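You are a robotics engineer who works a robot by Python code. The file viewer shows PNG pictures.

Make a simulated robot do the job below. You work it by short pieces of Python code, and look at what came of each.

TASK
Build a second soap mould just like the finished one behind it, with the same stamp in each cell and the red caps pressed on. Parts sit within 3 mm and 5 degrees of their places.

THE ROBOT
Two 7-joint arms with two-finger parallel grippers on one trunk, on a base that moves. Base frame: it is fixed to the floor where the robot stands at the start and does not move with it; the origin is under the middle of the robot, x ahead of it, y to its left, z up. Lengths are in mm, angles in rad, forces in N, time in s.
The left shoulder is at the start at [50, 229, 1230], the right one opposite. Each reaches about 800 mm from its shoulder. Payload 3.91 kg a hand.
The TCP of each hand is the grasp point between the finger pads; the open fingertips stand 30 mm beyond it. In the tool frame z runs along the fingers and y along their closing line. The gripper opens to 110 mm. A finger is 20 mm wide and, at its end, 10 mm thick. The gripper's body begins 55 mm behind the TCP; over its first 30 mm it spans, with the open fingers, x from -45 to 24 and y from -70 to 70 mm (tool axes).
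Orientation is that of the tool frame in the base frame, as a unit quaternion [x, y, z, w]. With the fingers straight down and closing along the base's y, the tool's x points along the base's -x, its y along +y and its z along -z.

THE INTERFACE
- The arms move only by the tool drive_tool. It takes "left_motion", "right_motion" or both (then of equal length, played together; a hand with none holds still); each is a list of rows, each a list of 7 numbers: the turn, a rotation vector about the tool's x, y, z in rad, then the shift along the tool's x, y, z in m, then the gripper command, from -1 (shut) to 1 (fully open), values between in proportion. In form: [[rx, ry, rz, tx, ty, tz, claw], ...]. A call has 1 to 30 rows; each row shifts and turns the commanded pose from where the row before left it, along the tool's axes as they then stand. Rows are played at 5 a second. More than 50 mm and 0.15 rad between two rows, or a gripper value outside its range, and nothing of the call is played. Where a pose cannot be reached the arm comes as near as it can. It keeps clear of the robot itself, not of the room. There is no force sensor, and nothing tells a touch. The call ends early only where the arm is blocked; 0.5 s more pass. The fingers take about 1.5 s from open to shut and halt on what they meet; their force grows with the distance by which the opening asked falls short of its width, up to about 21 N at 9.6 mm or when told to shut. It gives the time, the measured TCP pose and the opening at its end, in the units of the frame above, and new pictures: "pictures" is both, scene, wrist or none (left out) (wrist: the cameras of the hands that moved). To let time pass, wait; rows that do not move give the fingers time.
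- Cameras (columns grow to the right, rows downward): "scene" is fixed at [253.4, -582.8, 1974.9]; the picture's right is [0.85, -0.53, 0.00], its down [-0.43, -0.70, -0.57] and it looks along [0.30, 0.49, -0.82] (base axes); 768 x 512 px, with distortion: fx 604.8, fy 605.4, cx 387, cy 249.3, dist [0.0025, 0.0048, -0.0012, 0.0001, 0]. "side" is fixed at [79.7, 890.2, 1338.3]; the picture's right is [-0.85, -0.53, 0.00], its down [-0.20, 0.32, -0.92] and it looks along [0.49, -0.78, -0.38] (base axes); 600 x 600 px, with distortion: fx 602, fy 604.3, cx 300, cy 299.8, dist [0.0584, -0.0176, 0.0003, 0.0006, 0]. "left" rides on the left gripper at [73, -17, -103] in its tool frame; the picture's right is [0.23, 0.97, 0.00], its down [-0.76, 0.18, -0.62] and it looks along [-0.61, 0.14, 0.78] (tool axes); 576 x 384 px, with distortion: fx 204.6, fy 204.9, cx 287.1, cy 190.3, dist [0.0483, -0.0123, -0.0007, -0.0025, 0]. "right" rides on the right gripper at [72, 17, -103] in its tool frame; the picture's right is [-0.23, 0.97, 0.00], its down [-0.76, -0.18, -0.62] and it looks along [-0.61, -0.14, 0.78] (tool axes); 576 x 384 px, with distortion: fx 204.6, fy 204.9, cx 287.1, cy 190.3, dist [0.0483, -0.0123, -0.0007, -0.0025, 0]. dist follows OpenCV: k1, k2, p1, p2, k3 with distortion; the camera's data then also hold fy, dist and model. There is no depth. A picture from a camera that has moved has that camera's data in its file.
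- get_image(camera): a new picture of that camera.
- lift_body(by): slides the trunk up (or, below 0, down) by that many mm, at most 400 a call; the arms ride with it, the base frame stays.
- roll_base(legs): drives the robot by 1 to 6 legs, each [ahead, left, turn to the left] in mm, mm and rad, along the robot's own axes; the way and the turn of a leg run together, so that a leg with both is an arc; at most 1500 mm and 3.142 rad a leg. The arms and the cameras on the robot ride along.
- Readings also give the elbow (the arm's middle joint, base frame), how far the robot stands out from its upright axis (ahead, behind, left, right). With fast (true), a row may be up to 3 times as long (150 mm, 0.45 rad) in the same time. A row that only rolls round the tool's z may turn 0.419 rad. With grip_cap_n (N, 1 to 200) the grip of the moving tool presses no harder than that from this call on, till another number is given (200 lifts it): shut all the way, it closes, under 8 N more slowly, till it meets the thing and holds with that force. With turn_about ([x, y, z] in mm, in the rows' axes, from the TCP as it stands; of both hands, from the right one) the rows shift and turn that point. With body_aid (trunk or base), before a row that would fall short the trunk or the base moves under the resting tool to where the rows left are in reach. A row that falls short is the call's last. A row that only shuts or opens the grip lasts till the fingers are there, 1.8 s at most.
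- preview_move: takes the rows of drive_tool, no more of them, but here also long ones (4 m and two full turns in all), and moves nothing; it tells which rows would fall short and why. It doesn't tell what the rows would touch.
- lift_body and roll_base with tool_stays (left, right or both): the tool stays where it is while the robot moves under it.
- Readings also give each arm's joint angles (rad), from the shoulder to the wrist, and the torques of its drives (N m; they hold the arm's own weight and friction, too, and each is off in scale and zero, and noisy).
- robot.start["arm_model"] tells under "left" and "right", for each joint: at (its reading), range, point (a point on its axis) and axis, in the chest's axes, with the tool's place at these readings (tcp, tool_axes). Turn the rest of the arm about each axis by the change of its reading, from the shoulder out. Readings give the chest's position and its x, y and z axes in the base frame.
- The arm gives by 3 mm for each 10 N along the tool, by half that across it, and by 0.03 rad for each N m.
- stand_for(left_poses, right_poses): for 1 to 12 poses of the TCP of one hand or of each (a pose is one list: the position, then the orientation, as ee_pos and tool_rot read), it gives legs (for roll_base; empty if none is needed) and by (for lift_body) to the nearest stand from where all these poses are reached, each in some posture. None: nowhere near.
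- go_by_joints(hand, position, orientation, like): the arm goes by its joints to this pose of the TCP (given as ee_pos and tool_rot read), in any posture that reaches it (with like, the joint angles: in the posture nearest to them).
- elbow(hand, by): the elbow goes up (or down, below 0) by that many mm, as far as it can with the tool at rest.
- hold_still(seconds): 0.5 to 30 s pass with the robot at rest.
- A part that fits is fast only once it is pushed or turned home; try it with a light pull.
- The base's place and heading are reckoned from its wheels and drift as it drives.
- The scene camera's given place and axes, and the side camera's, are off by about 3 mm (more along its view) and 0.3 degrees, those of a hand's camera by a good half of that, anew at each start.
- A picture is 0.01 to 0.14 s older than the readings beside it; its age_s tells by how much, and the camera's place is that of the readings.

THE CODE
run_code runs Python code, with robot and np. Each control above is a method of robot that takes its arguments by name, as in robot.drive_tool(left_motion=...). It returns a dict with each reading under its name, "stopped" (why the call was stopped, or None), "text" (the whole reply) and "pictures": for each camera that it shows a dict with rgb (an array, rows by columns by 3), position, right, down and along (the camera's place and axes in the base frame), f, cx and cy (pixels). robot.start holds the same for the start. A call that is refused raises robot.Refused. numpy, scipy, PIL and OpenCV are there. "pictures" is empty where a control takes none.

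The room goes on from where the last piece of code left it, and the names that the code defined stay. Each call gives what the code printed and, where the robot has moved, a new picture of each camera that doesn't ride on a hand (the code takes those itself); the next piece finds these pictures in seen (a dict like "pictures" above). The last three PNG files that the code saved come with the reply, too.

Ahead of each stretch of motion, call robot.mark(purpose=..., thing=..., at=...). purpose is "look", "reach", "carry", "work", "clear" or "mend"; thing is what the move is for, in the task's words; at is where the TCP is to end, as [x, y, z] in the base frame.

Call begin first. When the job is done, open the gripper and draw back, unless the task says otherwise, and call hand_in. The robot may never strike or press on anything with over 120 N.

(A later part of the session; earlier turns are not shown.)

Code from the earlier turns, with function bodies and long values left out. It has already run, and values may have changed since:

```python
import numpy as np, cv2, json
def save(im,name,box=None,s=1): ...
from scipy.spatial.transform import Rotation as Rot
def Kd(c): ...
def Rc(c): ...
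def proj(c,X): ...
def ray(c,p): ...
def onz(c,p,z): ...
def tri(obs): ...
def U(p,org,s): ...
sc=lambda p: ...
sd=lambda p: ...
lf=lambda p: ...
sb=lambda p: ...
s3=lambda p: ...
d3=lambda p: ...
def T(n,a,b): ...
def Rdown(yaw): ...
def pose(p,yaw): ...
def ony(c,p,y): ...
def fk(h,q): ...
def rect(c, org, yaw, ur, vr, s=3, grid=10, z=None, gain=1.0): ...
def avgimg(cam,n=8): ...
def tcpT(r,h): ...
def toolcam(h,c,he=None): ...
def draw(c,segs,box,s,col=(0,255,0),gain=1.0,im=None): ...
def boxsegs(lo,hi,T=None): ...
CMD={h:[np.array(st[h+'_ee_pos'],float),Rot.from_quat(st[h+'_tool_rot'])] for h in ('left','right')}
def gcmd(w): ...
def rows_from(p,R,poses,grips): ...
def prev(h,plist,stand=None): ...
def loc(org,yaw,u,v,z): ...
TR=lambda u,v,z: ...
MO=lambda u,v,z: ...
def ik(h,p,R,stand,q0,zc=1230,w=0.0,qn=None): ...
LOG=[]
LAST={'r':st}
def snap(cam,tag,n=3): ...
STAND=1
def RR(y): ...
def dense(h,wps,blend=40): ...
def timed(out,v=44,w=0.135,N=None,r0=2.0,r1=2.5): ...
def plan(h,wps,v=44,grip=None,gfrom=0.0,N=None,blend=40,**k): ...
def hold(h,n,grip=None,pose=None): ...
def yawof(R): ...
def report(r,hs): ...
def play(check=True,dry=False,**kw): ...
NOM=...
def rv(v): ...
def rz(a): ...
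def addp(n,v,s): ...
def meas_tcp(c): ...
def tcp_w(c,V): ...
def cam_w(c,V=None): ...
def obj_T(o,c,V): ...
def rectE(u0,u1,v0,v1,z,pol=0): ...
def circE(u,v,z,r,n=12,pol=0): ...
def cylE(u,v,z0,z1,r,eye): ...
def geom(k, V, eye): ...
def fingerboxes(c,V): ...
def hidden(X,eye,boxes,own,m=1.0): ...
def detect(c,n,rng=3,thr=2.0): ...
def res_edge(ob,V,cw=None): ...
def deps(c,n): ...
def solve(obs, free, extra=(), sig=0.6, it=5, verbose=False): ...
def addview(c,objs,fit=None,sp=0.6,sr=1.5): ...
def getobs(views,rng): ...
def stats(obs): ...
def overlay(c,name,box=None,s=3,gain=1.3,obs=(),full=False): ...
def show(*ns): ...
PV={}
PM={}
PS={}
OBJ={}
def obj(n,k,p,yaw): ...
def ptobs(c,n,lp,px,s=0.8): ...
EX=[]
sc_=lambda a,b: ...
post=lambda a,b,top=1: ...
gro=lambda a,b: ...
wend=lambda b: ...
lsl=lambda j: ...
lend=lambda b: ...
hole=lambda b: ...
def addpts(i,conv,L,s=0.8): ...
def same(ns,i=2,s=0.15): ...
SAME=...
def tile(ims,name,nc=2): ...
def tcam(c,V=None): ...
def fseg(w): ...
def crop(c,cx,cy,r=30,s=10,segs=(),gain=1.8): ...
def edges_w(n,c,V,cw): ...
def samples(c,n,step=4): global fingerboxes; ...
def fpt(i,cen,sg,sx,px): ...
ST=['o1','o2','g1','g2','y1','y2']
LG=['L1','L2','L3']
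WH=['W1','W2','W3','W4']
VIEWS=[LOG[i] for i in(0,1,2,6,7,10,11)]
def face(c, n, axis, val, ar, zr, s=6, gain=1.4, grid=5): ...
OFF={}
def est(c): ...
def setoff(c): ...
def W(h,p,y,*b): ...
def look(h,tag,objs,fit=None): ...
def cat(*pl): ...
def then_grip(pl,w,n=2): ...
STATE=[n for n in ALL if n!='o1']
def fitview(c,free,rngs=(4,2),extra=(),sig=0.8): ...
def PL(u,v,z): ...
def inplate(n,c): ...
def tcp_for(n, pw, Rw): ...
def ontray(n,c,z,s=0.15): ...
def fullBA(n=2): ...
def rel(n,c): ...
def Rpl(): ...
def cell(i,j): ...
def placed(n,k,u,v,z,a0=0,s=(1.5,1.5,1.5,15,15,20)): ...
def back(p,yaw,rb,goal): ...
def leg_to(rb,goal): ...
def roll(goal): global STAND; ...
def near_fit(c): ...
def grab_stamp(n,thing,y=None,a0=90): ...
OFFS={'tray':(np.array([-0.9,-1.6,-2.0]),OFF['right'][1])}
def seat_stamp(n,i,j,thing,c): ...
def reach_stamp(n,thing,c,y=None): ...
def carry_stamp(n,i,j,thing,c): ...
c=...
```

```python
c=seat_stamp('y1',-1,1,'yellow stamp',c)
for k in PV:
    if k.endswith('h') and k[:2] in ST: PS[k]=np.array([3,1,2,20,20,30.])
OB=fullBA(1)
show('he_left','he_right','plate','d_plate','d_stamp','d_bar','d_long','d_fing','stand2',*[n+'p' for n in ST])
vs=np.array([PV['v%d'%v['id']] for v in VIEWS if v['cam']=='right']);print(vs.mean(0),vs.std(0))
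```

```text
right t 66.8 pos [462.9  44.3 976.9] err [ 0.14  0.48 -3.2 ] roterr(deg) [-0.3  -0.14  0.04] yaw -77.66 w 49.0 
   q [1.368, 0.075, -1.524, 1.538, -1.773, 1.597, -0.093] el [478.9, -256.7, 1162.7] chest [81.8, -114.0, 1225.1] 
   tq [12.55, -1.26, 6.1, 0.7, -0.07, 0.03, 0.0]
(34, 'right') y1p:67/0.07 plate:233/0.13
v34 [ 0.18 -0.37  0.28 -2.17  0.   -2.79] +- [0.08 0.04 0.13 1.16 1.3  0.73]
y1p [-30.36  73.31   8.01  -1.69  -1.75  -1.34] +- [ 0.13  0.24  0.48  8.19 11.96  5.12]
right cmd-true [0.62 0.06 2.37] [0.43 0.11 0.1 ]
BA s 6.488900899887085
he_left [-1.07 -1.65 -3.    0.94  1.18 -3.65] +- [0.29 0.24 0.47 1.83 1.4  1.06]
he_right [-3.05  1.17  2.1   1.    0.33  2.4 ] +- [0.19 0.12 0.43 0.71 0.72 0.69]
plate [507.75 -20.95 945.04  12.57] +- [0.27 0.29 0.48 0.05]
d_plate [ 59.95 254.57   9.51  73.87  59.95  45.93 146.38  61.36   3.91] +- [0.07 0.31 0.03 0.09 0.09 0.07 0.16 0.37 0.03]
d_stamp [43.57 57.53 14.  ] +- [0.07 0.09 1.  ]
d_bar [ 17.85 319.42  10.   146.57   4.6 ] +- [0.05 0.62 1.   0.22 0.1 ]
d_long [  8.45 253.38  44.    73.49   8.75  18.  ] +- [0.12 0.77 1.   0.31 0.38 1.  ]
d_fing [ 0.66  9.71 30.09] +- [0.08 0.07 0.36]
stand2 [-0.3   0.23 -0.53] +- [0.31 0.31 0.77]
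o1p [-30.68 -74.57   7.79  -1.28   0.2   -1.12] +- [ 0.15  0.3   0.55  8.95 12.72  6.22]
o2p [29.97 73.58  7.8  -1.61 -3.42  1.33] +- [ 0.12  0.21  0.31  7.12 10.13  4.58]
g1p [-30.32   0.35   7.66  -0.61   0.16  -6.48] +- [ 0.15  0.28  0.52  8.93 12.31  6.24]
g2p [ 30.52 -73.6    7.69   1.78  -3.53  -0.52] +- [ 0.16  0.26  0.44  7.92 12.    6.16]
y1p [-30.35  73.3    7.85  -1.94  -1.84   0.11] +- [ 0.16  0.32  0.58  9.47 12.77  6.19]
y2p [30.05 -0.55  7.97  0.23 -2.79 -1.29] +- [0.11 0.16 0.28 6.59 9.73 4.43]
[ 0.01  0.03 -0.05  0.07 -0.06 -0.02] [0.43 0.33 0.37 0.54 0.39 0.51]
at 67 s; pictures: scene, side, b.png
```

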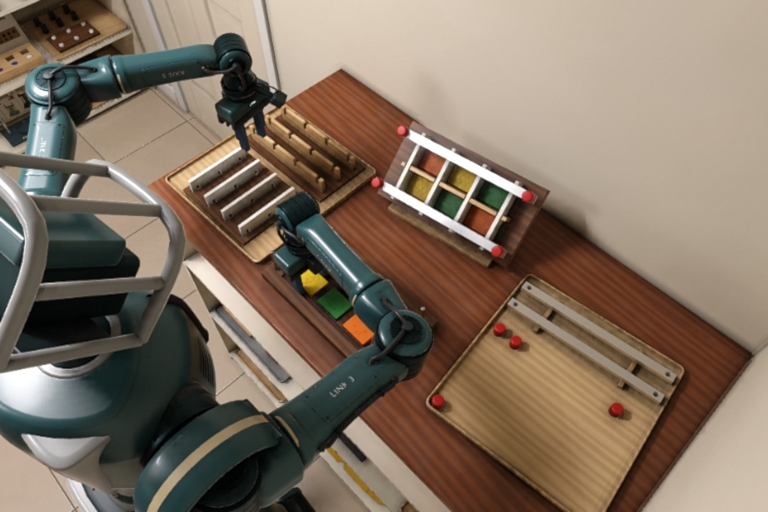

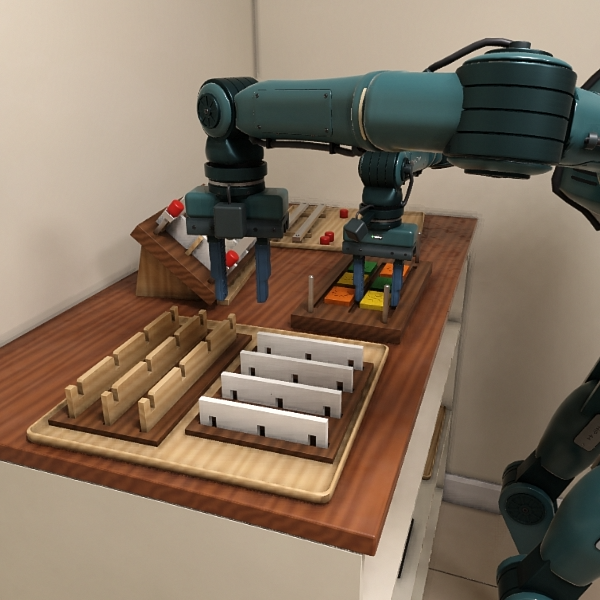

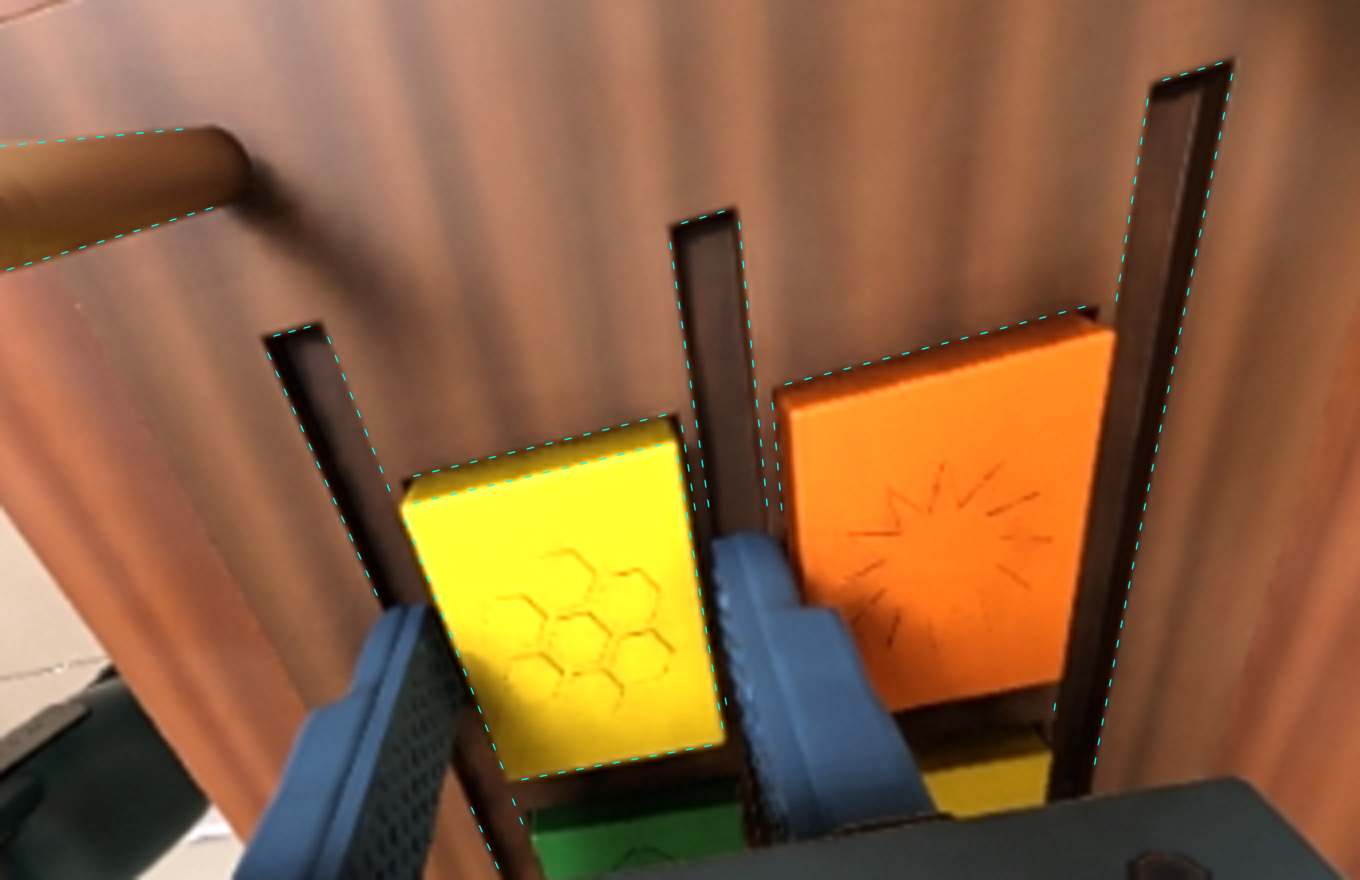

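```python
TA=np.radians(11.8)
def TB(n,t,z=0): return rz(TA)@np.array([n,t,0.])+[0,0,z]
def tb(p): return rz(-TA)@np.array(p,float)
p0,R0_=est(c);park=TB(500,-440,1075)
goal=np.array([*TB(57,-95)[:2],TA-np.radians(19)]);sL=(goal[0],goal[1],np.degrees(goal[2]))
q=np.array(LAST['r']['right_joint angles']);q,e,el=ik('right',park,Rdown(-75),sL,q);print('right',q,e,tb(el))
q=np.array(LAST['r']['left_joint angles'])
for p,y in [((570,372,1030),104),((663,396,976),104),(PL(60,0,120),102.5),(PL(-60,0,46),102.5),((422,427,975),14),(PL(-30,-111,50),12.5),(PL(0,-111,120),12.5)]:
    q,e,el=ik('left',p,Rdown(y),sL,q);print(np.round(p),y,q,round(e,1),el)
robot.mark(purpose='clear',thing='yellow stamp (the left hand goes over the long divider)',at=park.tolist())
pr=plan('right',[W('right',[p0[0],p0[1],1072],R0_,40),W('right',park,-75)],grip=34,gfrom=.35)
g=PV['L1'];OFF['left']=(np.array([-1.5,0,0.]),OFF['left'][1])
pl_=plan('left',[W('left',[g[0],g[1],1030],g[3]+90)],grip=26,N=len(pr[0]))
r=play(right=pr,left=pl_)
def roll(goal,stays=None):
    global STAND
    rb=np.array(LAST['r']['robot x, y, heading']);r=robot.roll_base(legs=[leg_to(rb,goal)],**({'tool_stays':stays} if stays else {}));LAST['r']=r;print(r['text'])
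    r2=np.array(r['robot x, y, heading']);d=r2[2]-rb[2]
    for h in CMD:
        if r['stopped']: CMD[h]=[np.array(r[h+'_ee_pos'],float),Rot.from_quat(r[h+'_tool_rot'])]
        elif stays not in(h,'both'): CMD[h]=[rz(d)@(CMD[h][0]-[rb[0],rb[1],0])+[r2[0],r2[1],0],Rot.from_euler('z',d)*CMD[h][1]]
    old=STAND;STAND+=1;addp('stand%d'%STAND,PV['stand%d'%old],[5,5,10]);report(r,['left','right']);return r
if r:
    robot.mark(purpose='reach',thing='long wooden divider',at=[float(g[0]),float(g[1]),1030.])
    r=roll(goal,'both')
    c=look('left','hover L1',STATE,LG+WH+['fing'])
    overlay(c,'a.png',(60,0,576,260),2.8,gain=1.2)
```

```text
right [ 1.52  0.6  -1.39  1.44 -1.63  1.72 -1.13] 0.02258250343688887 [ 230.11 -564.96 1221.05]
[ 570  372 1030] 104 [ 1.89  1.35 -1.99  1.48 -1.49  1.47 -1.08] 0.0 [ 275.52  424.57 1249.54]
[663 396 976] 104 [ 1.61  0.98 -1.93  0.83 -1.33  1.34 -1.38] 0.0 [ 371.22  361.15 1229.54]
[ 566.   -8. 1065.] 102.5 [ 1.86  0.57 -1.89  1.67 -1.34  1.4  -0.19] 0.0 [ 431.9   256.8  1302.46]
[449. -34. 991.] 102.5 [ 1.77  0.55 -1.95  2.07 -1.55  1.25  0.25] 0.0 [ 439.74  251.09 1276.11]
[422 427 975] 14 [ 1.64  1.84 -1.83  1.85 -1.64  1.39 -2.75] 0.1 [ 127.32  448.94 1220.26]
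[ 503. -136.  995.] 12.5 [ 1.56  0.25 -1.7   1.63 -1.59  1.44 -1.42] 0.0 [ 463.46  159.53 1225.19]
[ 532. -129. 1065.] 12.5 [ 1.67  0.27 -1.62  1.54 -1.48  1.55 -1.52] 0.0 [ 461.92  163.02 1258.72]
left t 69.9 pos [ 571.4  372.5 1029.6] err [ 2.81  0.73 -0.4 ] roterr(deg) [-0.26  0.37 -0.36] yaw 103.97 w 25.3 
   q [1.698, 0.688, -1.901, 0.969, -1.344, 1.426, -1.318] el [274.8, 355.7, 1256.1] chest [82.2, -113.7, 1232.5] 
   tq [12.59, 0.98, 6.44, -1.28, 0.01, -0.15, -0.18]
right t 69.9 pos [ 581.8 -327.6 1076.2] err [ 1.77  0.79 -1.17] roterr(deg) [-0.27 -0.11 -0.15] yaw -75.05 w 34.0 
   q [1.4, 1.136, -1.25, 1.85, -1.592, 1.747, -0.892] el [390.1, -559.5, 1213.6] chest [82.2, -113.7, 1232.5] 
   tq [9.87, 0.95, 5.86, -0.32, -0.1, 0.08, 0.02]
time_s: 73.3
left_ee_pos: [570.7, 375.3, 1028.6]
left_tool_rot: [0.79, -0.613, 0.001, 0.0]
left_width: 25.3
left_joint angles: [1.82, 1.337, -1.92, 1.468, -1.503, 1.47, -1.08]
left_joint torques: [7.34, -0.77, 7.74, -0.87, 0.05, -0.19, -0.19]
left_elbow: [276.6, 426.2, 1251.2]
right_ee_pos: [581.7, -324.4, 1076.5]
right_tool_rot: [0.604, 0.797, 0.001, -0.001]
right_width: 34.0
right_joint angles: [1.471, 0.583, -1.307, 1.419, -1.684, 1.761, -1.148]
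right_joint torques: [13.9, 0.65, 6.16, 0.51, -0.12, -0.05, 0.02]
right_elbow: [342.1, -498.2, 1209.9]
trunk travel left (down, up): [-453.0, 50.0]
robot x, y, heading: [73.8, -80.9, -0.125]
stands out: [596.0, 295.0, 582.0, 453.0]
chest position: [72.1, -78.8, 1233.3]
chest axes: [[0.9926, -0.1212, 0.0002], [0.1212, 0.9926, -0.0002], [-0.0002, 0.0002, 1.0]]
left t 73.3 pos [ 570.7  375.3 1028.6] err [ 2.11  3.53 -1.4 ] roterr(deg) [-0.24  0.21  0.06] yaw 104.38 w 25.3 
   q [1.82, 1.337, -1.92, 1.468, -1.503, 1.47, -1.08] el [276.6, 426.2, 1251.2] chest [72.1, -78.8, 1233.3] 
   tq [7.34, -0.77, 7.74, -0.87, 0.05, -0.19, -0.19]
right t 73.3 pos [ 581.7 -324.4 1076.5] err [ 1.67  3.99 -0.87] roterr(deg) [-0.27 -0.12  0.58] yaw -74.31 w 34.0 
   q [1.471, 0.583, -1.307, 1.419, -1.684, 1.761, -1.148] el [342.1, -498.2, 1209.9] chest [72.1, -78.8, 1233.3] 
   tq [13.9, 0.65, 6.16, 0.51, -0.12, -0.05, 0.02]
at 73 s; pictures: scene, side, a.png
```

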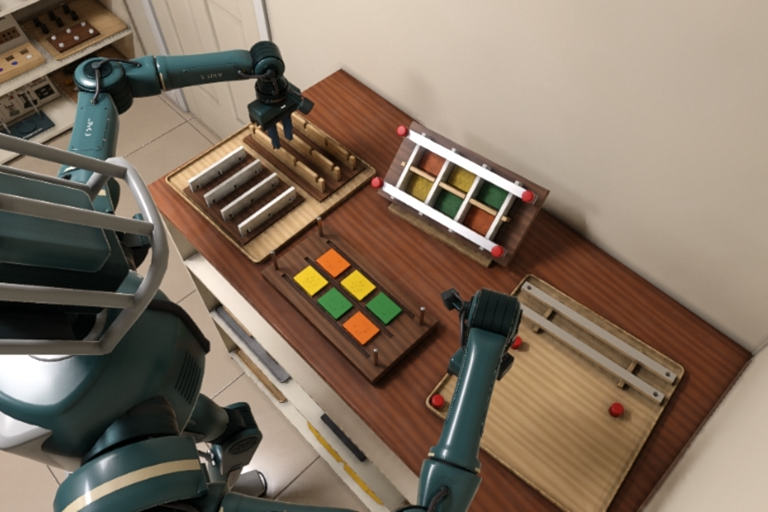

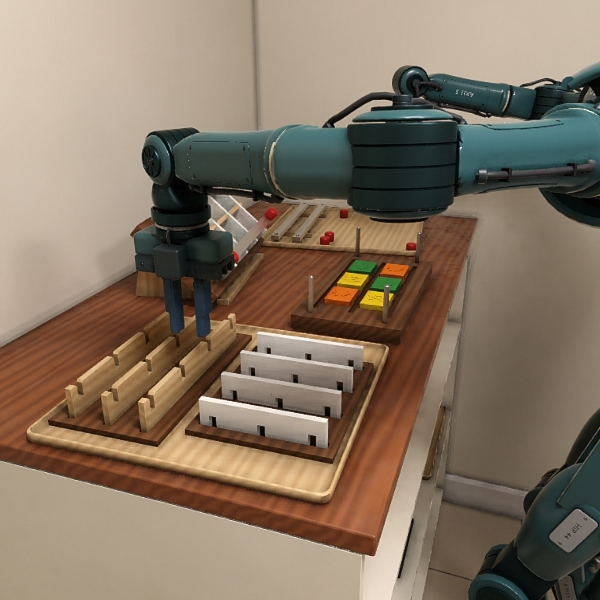

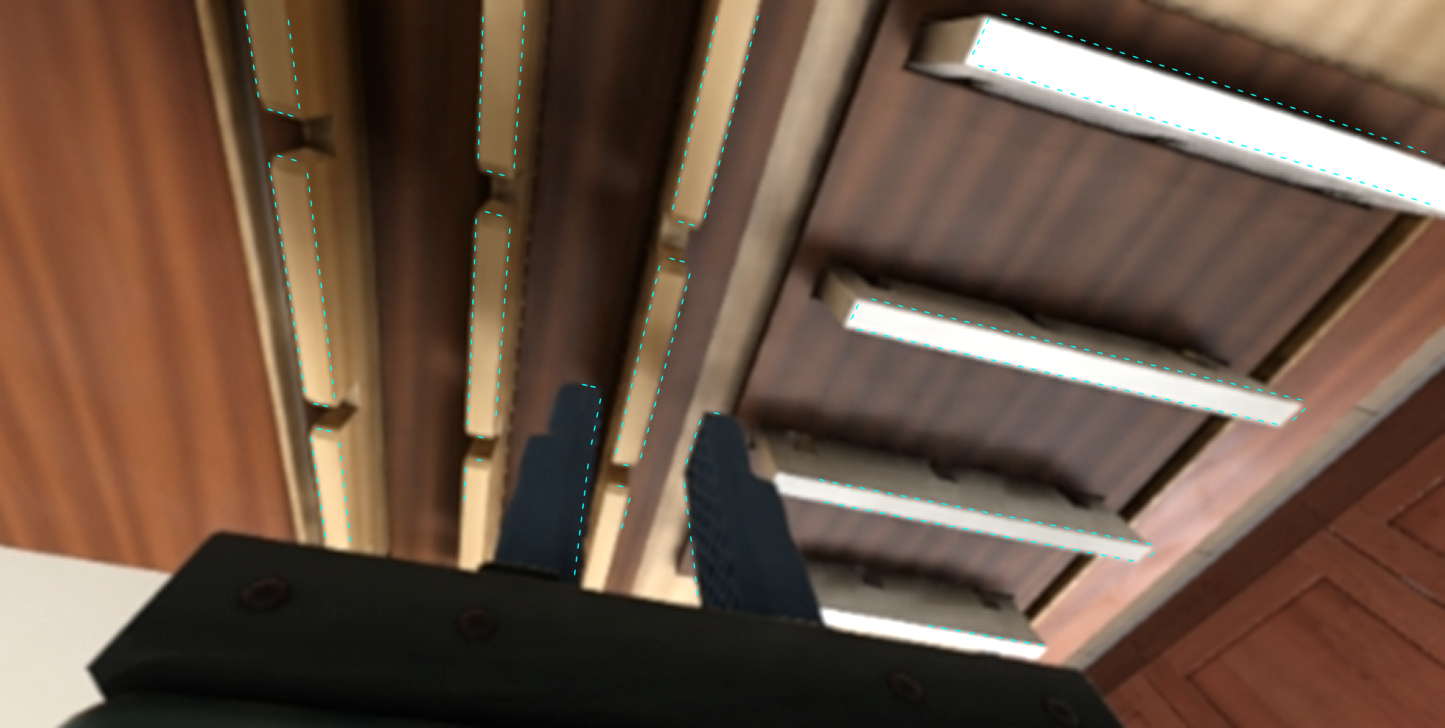

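```python
fitview(c,['stand3'],rngs=(4,2));VIEWS.append(c);OB=fullBA(2);stats([o for o in OB if o['c'] is c]);show('he_left','stand3','d_long','d_white',*LG,*WH);setoff(c)
tile([face(c,'L3','u',-4.1,(-60,60),(-50,8),9,1.4),face(LOG[1],'L1','u',-4.1,(20,140),(-50,8),9,1.2)],'a.png',1)
overlay(c,'b.png',(130,10,340,200),6,gain=1.2)
```

```text
(35, 'left') L1:85/0.22 L2:80/0.16 L3:89/0.30 W1:89/0.55 W2:85/0.34 W3:62/0.25 W4:11/0.17 fing:30/0.36
v35 [ 0.01 -0.01  0.73  0.02 -0.17  0.08] +- [0.6  0.6  0.11 1.25 0.83 1.47]
stand3 [ 0.3  -0.59  2.11] +- [0.83 0.61 1.56]
BA s 13.167472124099731
(35, 'left') L1:86/0.09 L2:81/0.10 L3:90/0.19 W1:89/0.21 W2:83/0.13 W3:62/0.12 W4:11/0.06 fing:30/0.31
he_left [-1.07 -1.71 -2.99  1.03  1.01 -3.46] +- [0.28 0.22 0.46 1.73 1.35 1.04]
stand3 [ 0.29 -0.5   2.22] +- [1.02 0.75 1.97]
d_long [  8.25 253.49  44.    73.31   8.61  18.  ] +- [0.08 0.77 1.   0.27 0.24 1.  ]
d_white [  8.28 151.77  40.  ] +- [0.07 0.36 1.  ]
L1 [570.04 371.88 969.39  14.31] +- [0.43 0.52 0.65 0.1 ]
L2 [616.48 384.05 969.41  14.36] +- [0.47 0.55 0.66 0.11]
L3 [662.95 395.94 969.37  14.36] +- [0.53 0.58 0.67 0.1 ]
W1 [466.09 253.3  963.61 104.41] +- [0.43 0.37 0.63 0.09]
W2 [451.15 311.37 963.61 104.42] +- [0.48 0.41 0.63 0.11]
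W3 [436.02 369.37 963.6  104.42] +- [0.55 0.48 0.63 0.15]
W4 [421.82 427.46 963.56 104.48] +- [0.55 0.58 0.64 0.18]
left cmd-true [-0.58 -3.32  0.59] [ 0.2  -0.21 -0.16]
at 73 s; pictures: a.png, b.png
```

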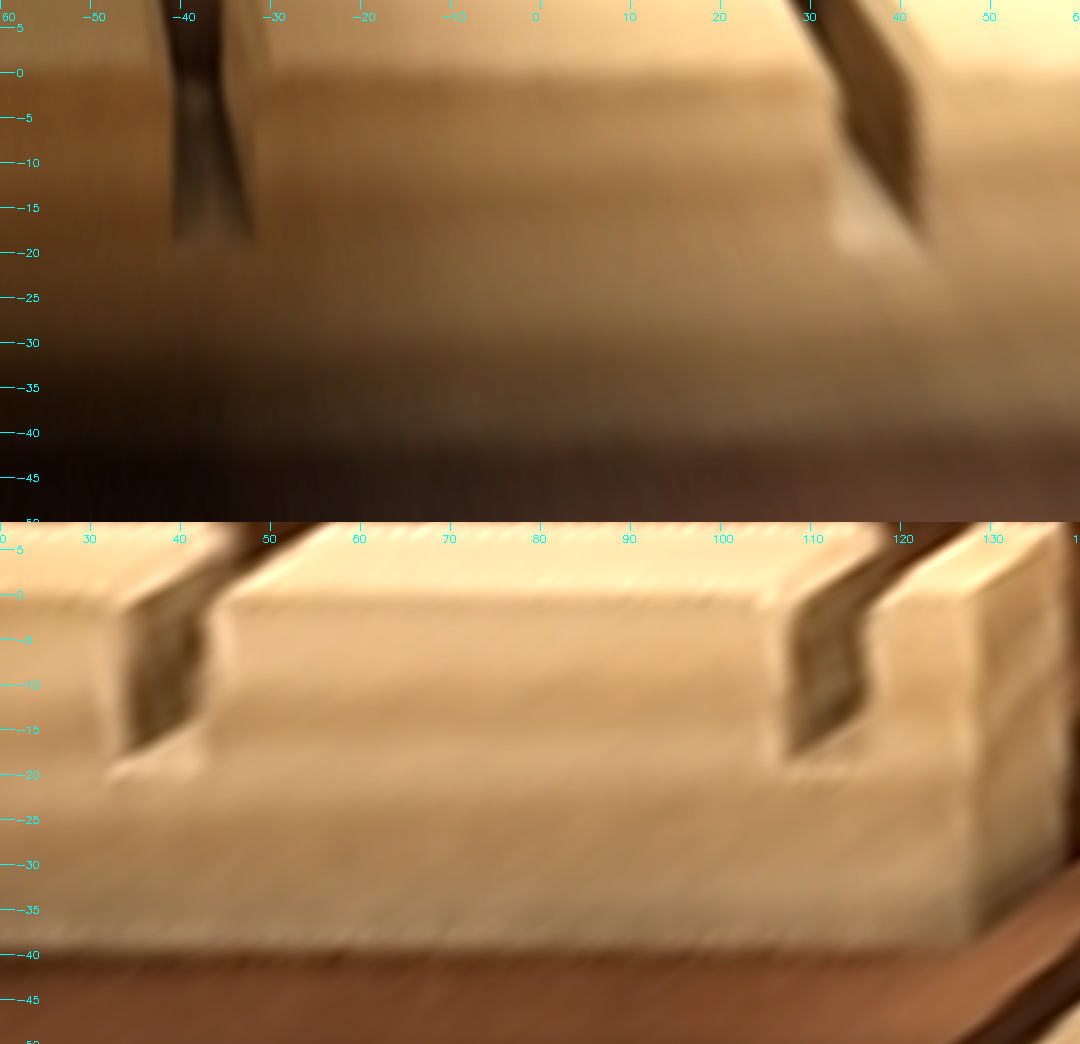

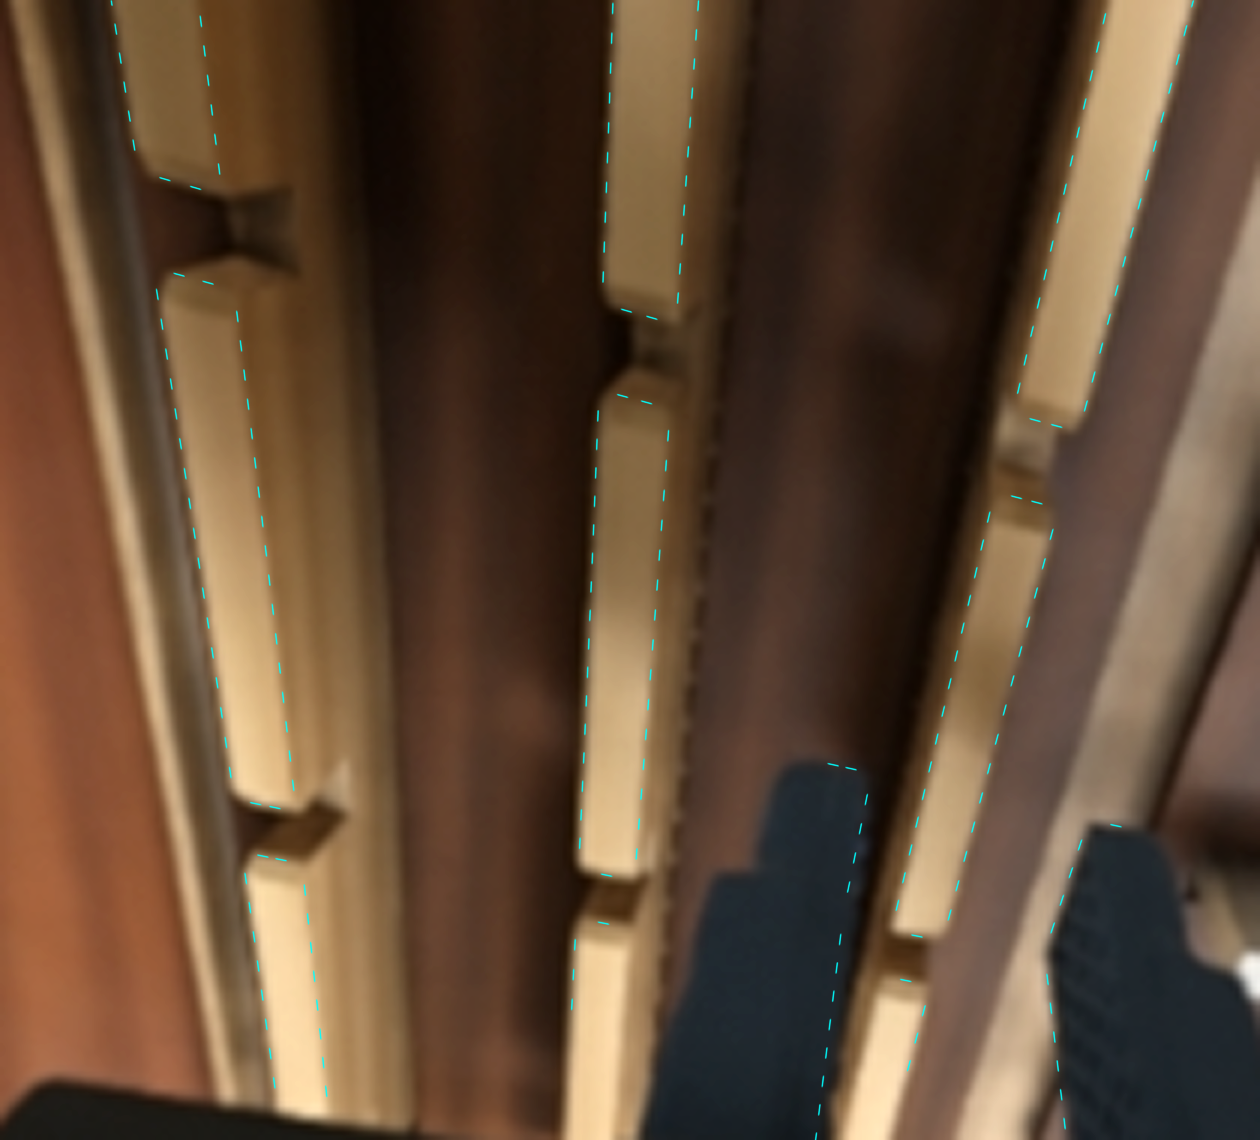

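```python
_geom=geom
def geom(k,V,eye):
    if k!='long': return _geom(k,V,eye)
    w,l,h,sp,sw,ch=V['d_long'];E=[];B=[]
    x=[-l/2]+[j*sp+s*sw/2 for j in(-1.5,-.5,.5,1.5) for s in(-1,1)]+[l/2]
    for i,(a,b) in enumerate(zip(x[::2],x[1::2])):
        ca=ch if i>0 else 0;cb=ch if i<4 else 0
        E+=[((-w/2,a,-ca),(w/2,a,-ca),-1),((w/2,a+ca,0),(w/2,b-cb,0),-1),((w/2,b,-cb),(-w/2,b,-cb),-1),((-w/2,b-cb,0),(-w/2,a+ca,0),-1)]
        B+=[((-w/2,a+ca,-h),(w/2,b-cb,0),''),((-w/2,a,-h),(w/2,b,-ch),'')]
    B.append(((-w/2,-l/2,-h),(w/2,l/2,-20),''))
    return E,B
PV['d_long']=np.array([8.2,253.4,46,73.87,9.3,2.]);PM['d_long']=PV['d_long'].copy();PS['d_long']=np.array([1,3,1,.1,1,.5])
_edges_w2=edges_w
def edges_w(n,c,V,cw):
    A,B,pol,bx=_edges_w2(n,c,V,cw);o=OBJ[n]
    if o.get('bot'):
        p,R=obj_T(o,c,V);w,l,h=V['d_'+o['k']][:3];ey=R.T@(cw['position']-p);s=np.sign(ey[0])
        a=np.array([[s*w/2,-l/2,-h]])@R.T+p;b=np.array([[s*w/2,l/2,-h]])@R.T+p
        A=np.vstack([A,a]);B=np.vstack([B,b]);pol=np.append(pol,0)
    return A,B,pol,bx
LV=[v for v in VIEWS if any(n in LG for n in v['fit'])]
for k in range(2):
    ob=getobs(LV,2);solve(ob,LG+['d_long']+['v%d'%v['id'] for v in LV if v['cam']=='left'],EX+SAME,it=2,sig=1.0)
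stats([o for o in ob if o['n'] in LG]);show('d_long',*LG);setoff(c)
def grab_long(n):
    g=PV[n];tp=np.array([g[0],g[1],g[2]-23+30]);y=g[3]+90
    robot.mark(purpose='reach',thing='long wooden divider',at=tp.tolist())
    r=play(left=then_grip(plan('left',[W('left',tp+[0,0,35],y),W('left',tp,y)],v=22,blend=15),0,2))
    if not r: return
    STATE.remove(n);h=n+'h';OBJ[h]=dict(k='long',p=h,held=True,a0=-90);addp(h,[0,0,7,0,0,0],[3,.3,2,6,20,10])
    c=look('left','grip '+n,STATE+[h],[h]+[m for m in LG+WH if m in STATE]);EX.append(ontray(h,c,n))
    fitview(c,[h],extra=EX[-1:],rngs=(3,2));VIEWS.append(c);setoff(c);overlay(c,'a.png',(130,0,430,220),4.5,gain=1.3);return c
c=grab_long('L1')
```

```text
(0, 'scene') L1:44/0.11 L2:44/0.11 L3:44/0.21
(1, 'side') L1:57/0.09 L2:57/0.05 L3:59/0.06
(10, 'left') L1:84/0.24 L2:62/0.13 L3:79/0.11
(35, 'left') L1:81/0.09 L2:75/0.12 L3:83/0.21
d_long [  8.23 253.69  46.    73.85   8.56   1.93] +- [0.08 0.67 1.   0.09 0.24 0.28]
L1 [569.78 372.24 969.76  14.33] +- [0.15 0.22 0.19 0.08]
L2 [616.12 384.39 969.78  14.37] +- [0.18 0.2  0.2  0.1 ]
L3 [662.48 396.23 969.77  14.37] +- [0.22 0.21 0.21 0.09]
left cmd-true [-0.45 -3.24  0.69] [ 0.21 -0.22 -0.14]
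left t 75.5 pos [569.2 372.2 976.4] err [-0.13  3.2  -1.05] roterr(deg) [-0.28  0.13  0.19] yaw 104.38 w 7.4 
   q [1.702, 1.316, -1.948, 1.452, -1.506, 1.326, -1.075] el [281.7, 422.7, 1237.8] chest [72.4, -79.0, 1233.2] 
   tq [7.39, 0.23, 7.32, -0.7, -0.01, -0.14, -0.16]
(36, 'left') L1h:69/0.27 L2:91/0.18 L3:54/0.14 W1:66/0.47 W2:98/0.28 W3:73/0.14
v36 [ 0.62  0.66  0.52 -0.43  1.14 -1.  ] +- [0.05 0.05 0.08 1.11 0.7  0.46]
L1h [ 0.15 -0.09  6.74  0.48 -2.43 -0.59] +- [0.24 0.16 0.17 2.74 3.13 2.62]
left cmd-true [ 0.61 -3.46  0.99] [ 0.3  -0.22 -0.31]
at 76 s; pictures: scene, side, a.png
```

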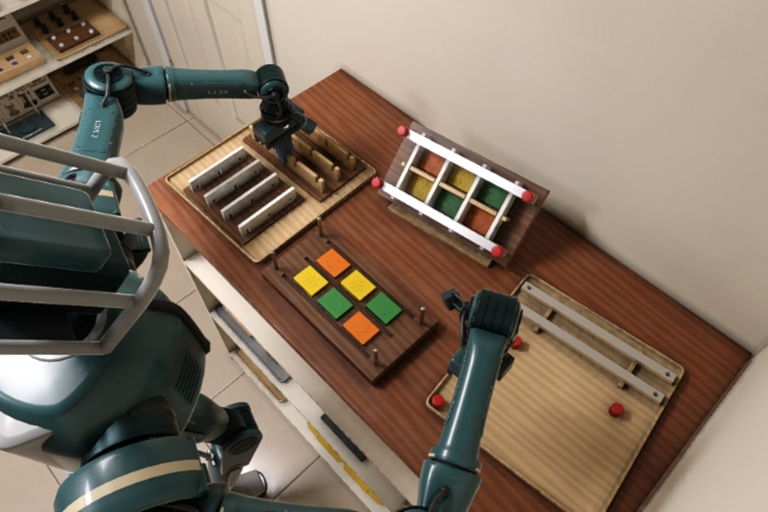

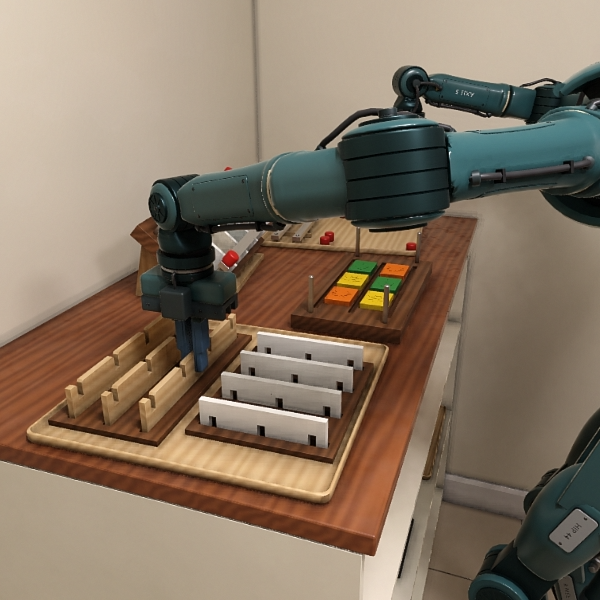

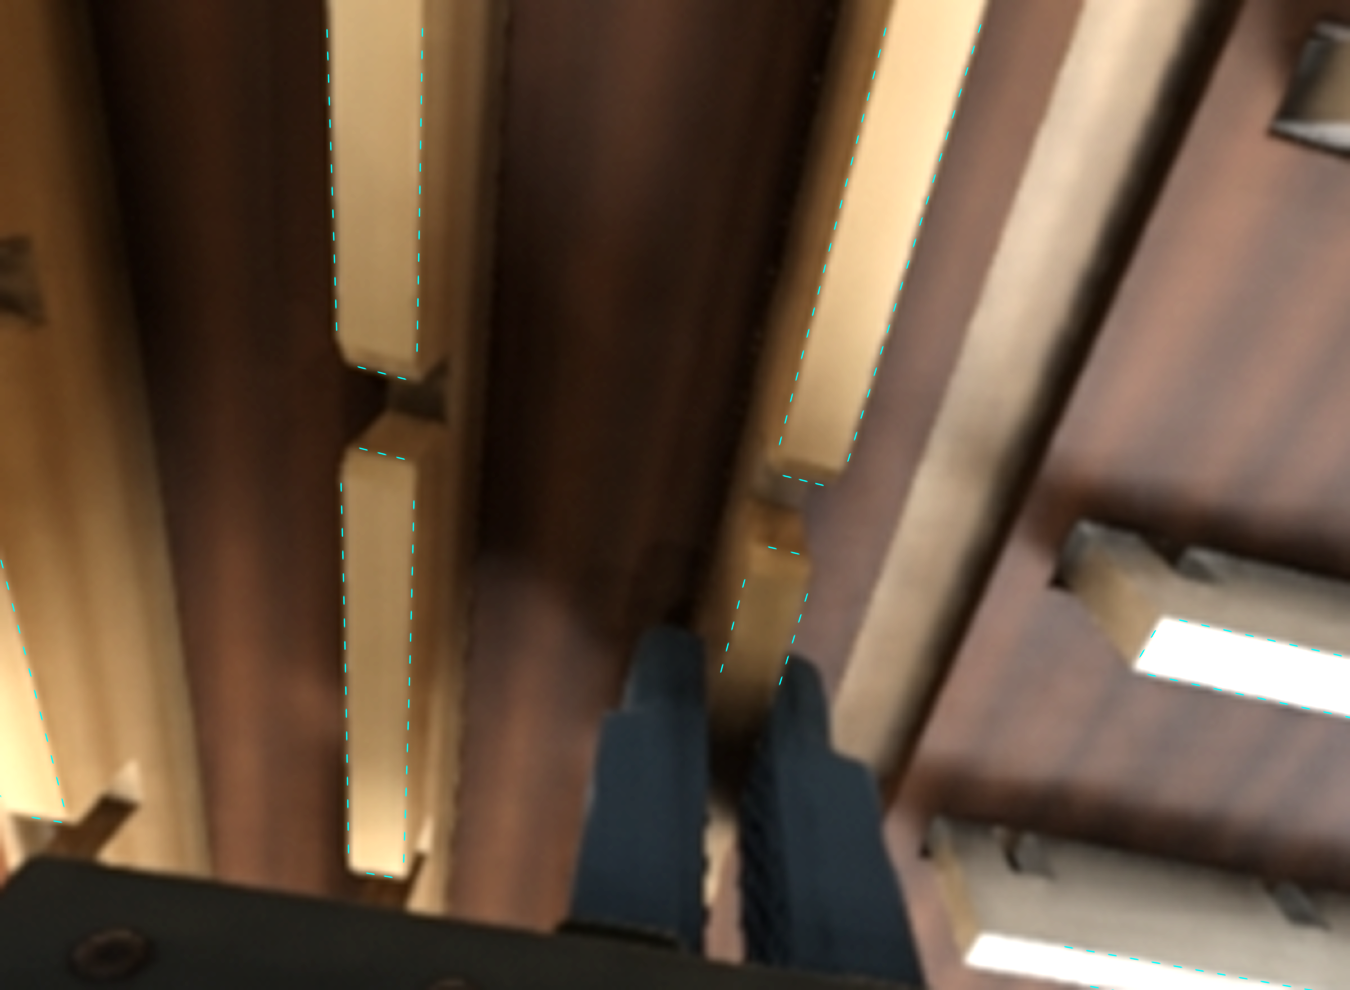

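```python
def obj_T(o,c,V):
    v=V[o['p']]
    if o.get('held'):
        p,R=tcp_w(c.get('hand',c),V);return p+R@v[:3],R@rv(v[3:]/1000)@np.diag([-1.,1,-1])@rz(np.radians(o.get('a0',90)))
    if o.get('on'):
        p,R=obj_T(OBJ[o['on']],c,V);return p+R@v[:3],R@rv(v[3:]/1000)@rz(np.radians(o.get('a0',0)))
    return v[:3],rz(np.radians(v[3]))
def deps(c,n):
    o=OBJ[n];d={o['p'],'d_'+o['k']}
    if o.get('on'): d.add(OBJ[o['on']]['p'])
    if o.get('held') and 'hand' in c: d|={'v%d'%c['hand']['id'],'stand%d'%c['hand']['stand']}
    return d|({'he_'+c['cam'],'v%d'%c['id'],'stand%d'%c['stand']} if c['cam'] in NOM else {c['cam']})
def lookfix(cam,c,fit):
    f=addview(snap(cam,c['tag'],6),c['objs'],fit);f['hand']=c;return f
def onplate(): return [m for m in STATE if OBJ[m].get('on')]
def carry_long(n,i,c,zb=8):
    h=n+'h';p0,R0_=est(c);u=i*PV['d_plate'][0];tp,R=tcp_for(h,PL(u,0,46+zb),Rpl())
    robot.mark(purpose='carry',thing='long wooden divider',at=(tp-[0,0,zb+6]).tolist())
    a=[W('left',p0+[0,0,100],R0_,60)]
    if p0[0]>600: a.append(W('left',[590,250,1078],R,80))
    OFF['left']=OFFS.get('Lmould',OFF['left'])
    r=play(left=plan('left',a+[W('left',[tp[0],tp[1],1078],R,28),W('left',tp,R)],r0=3,r1=3))
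    if not r: return
    OBJ[h]['bot']=True
    c=look('left','hover groove '+n,STATE+[h],[h,'plate']+onplate());return c
c=carry_long('L1',1,c)
if c is not None:
    PM['L1h']=PV['L1h'].copy();PS['L1h']=np.array([.3,.2,.3,4,8,4])
    c['fit']=['plate']+onplate();fitview(c,['stand3'],rngs=(5,3,2));c['fit']+=['L1h']
    fitview(c,['L1h'],rngs=(2,2));rel('L1h',c);setoff(c)
    overlay(c,'a.png',(100,0,540,230),3.4,gain=1.5)
    fs_=lookfix('scene',c,['L1h','plate']);fd_=lookfix('side',c,['L1h','plate'])
    overlay(fs_,'b.png',(260,200,450,390),6,gain=1.3);overlay(fd_,'c.png',(280,200,440,350),7,gain=1.3)
```

```text
left t 79.0 pos [ 569.5   -8.1 1008.4] err [2.74 3.14 1.65] roterr(deg) [-0.45  0.04  0.44] yaw 102.66 w 7.4 
   q [1.709, 0.555, -1.864, 1.642, -1.466, 1.342, -0.173] el [436.3, 253.2, 1264.1] chest [72.5, -78.2, 1231.9] 
   tq [11.18, 1.33, 7.79, -0.9, -0.05, -0.2, -0.14]
(37, 'left') plate:189/0.25 o1p:81/0.17 g2p:38/0.14 y2p:27/0.05 g1p:54/0.21 y1p:15/0.14
v37 [-0.01  0.   -0.15  0.53  1.66  0.01] +- [0.6  0.6  0.24 1.24 1.25 1.48]
stand3 [-1.34  0.44 -0.24] +- [0.61 0.61 1.83]
(37, 'left') plate:190/0.25 o1p:81/0.17 g2p:38/0.14 y2p:27/0.05 g1p:54/0.21 y1p:15/0.16 L1h:89/0.16
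v37 [-0.02  0.   -0.15  0.51  1.65  0.  ] +- [0.13 0.13 0.24 1.15 1.25 0.87]
L1h [ 0.13 -0.22  6.79  5.16 -3.32  0.75] +- [0.19 0.14 0.28 2.24 7.24 2.14]
L1h in plate [61.25 -0.4  56.62] rot deg [-0.04 -0.2  -0.02]
left cmd-true [-0.63 -3.31 -1.67] [ 0.39 -0.27 -0.36]
at 79 s; pictures: scene, side, a.png, b.png, c.png
```

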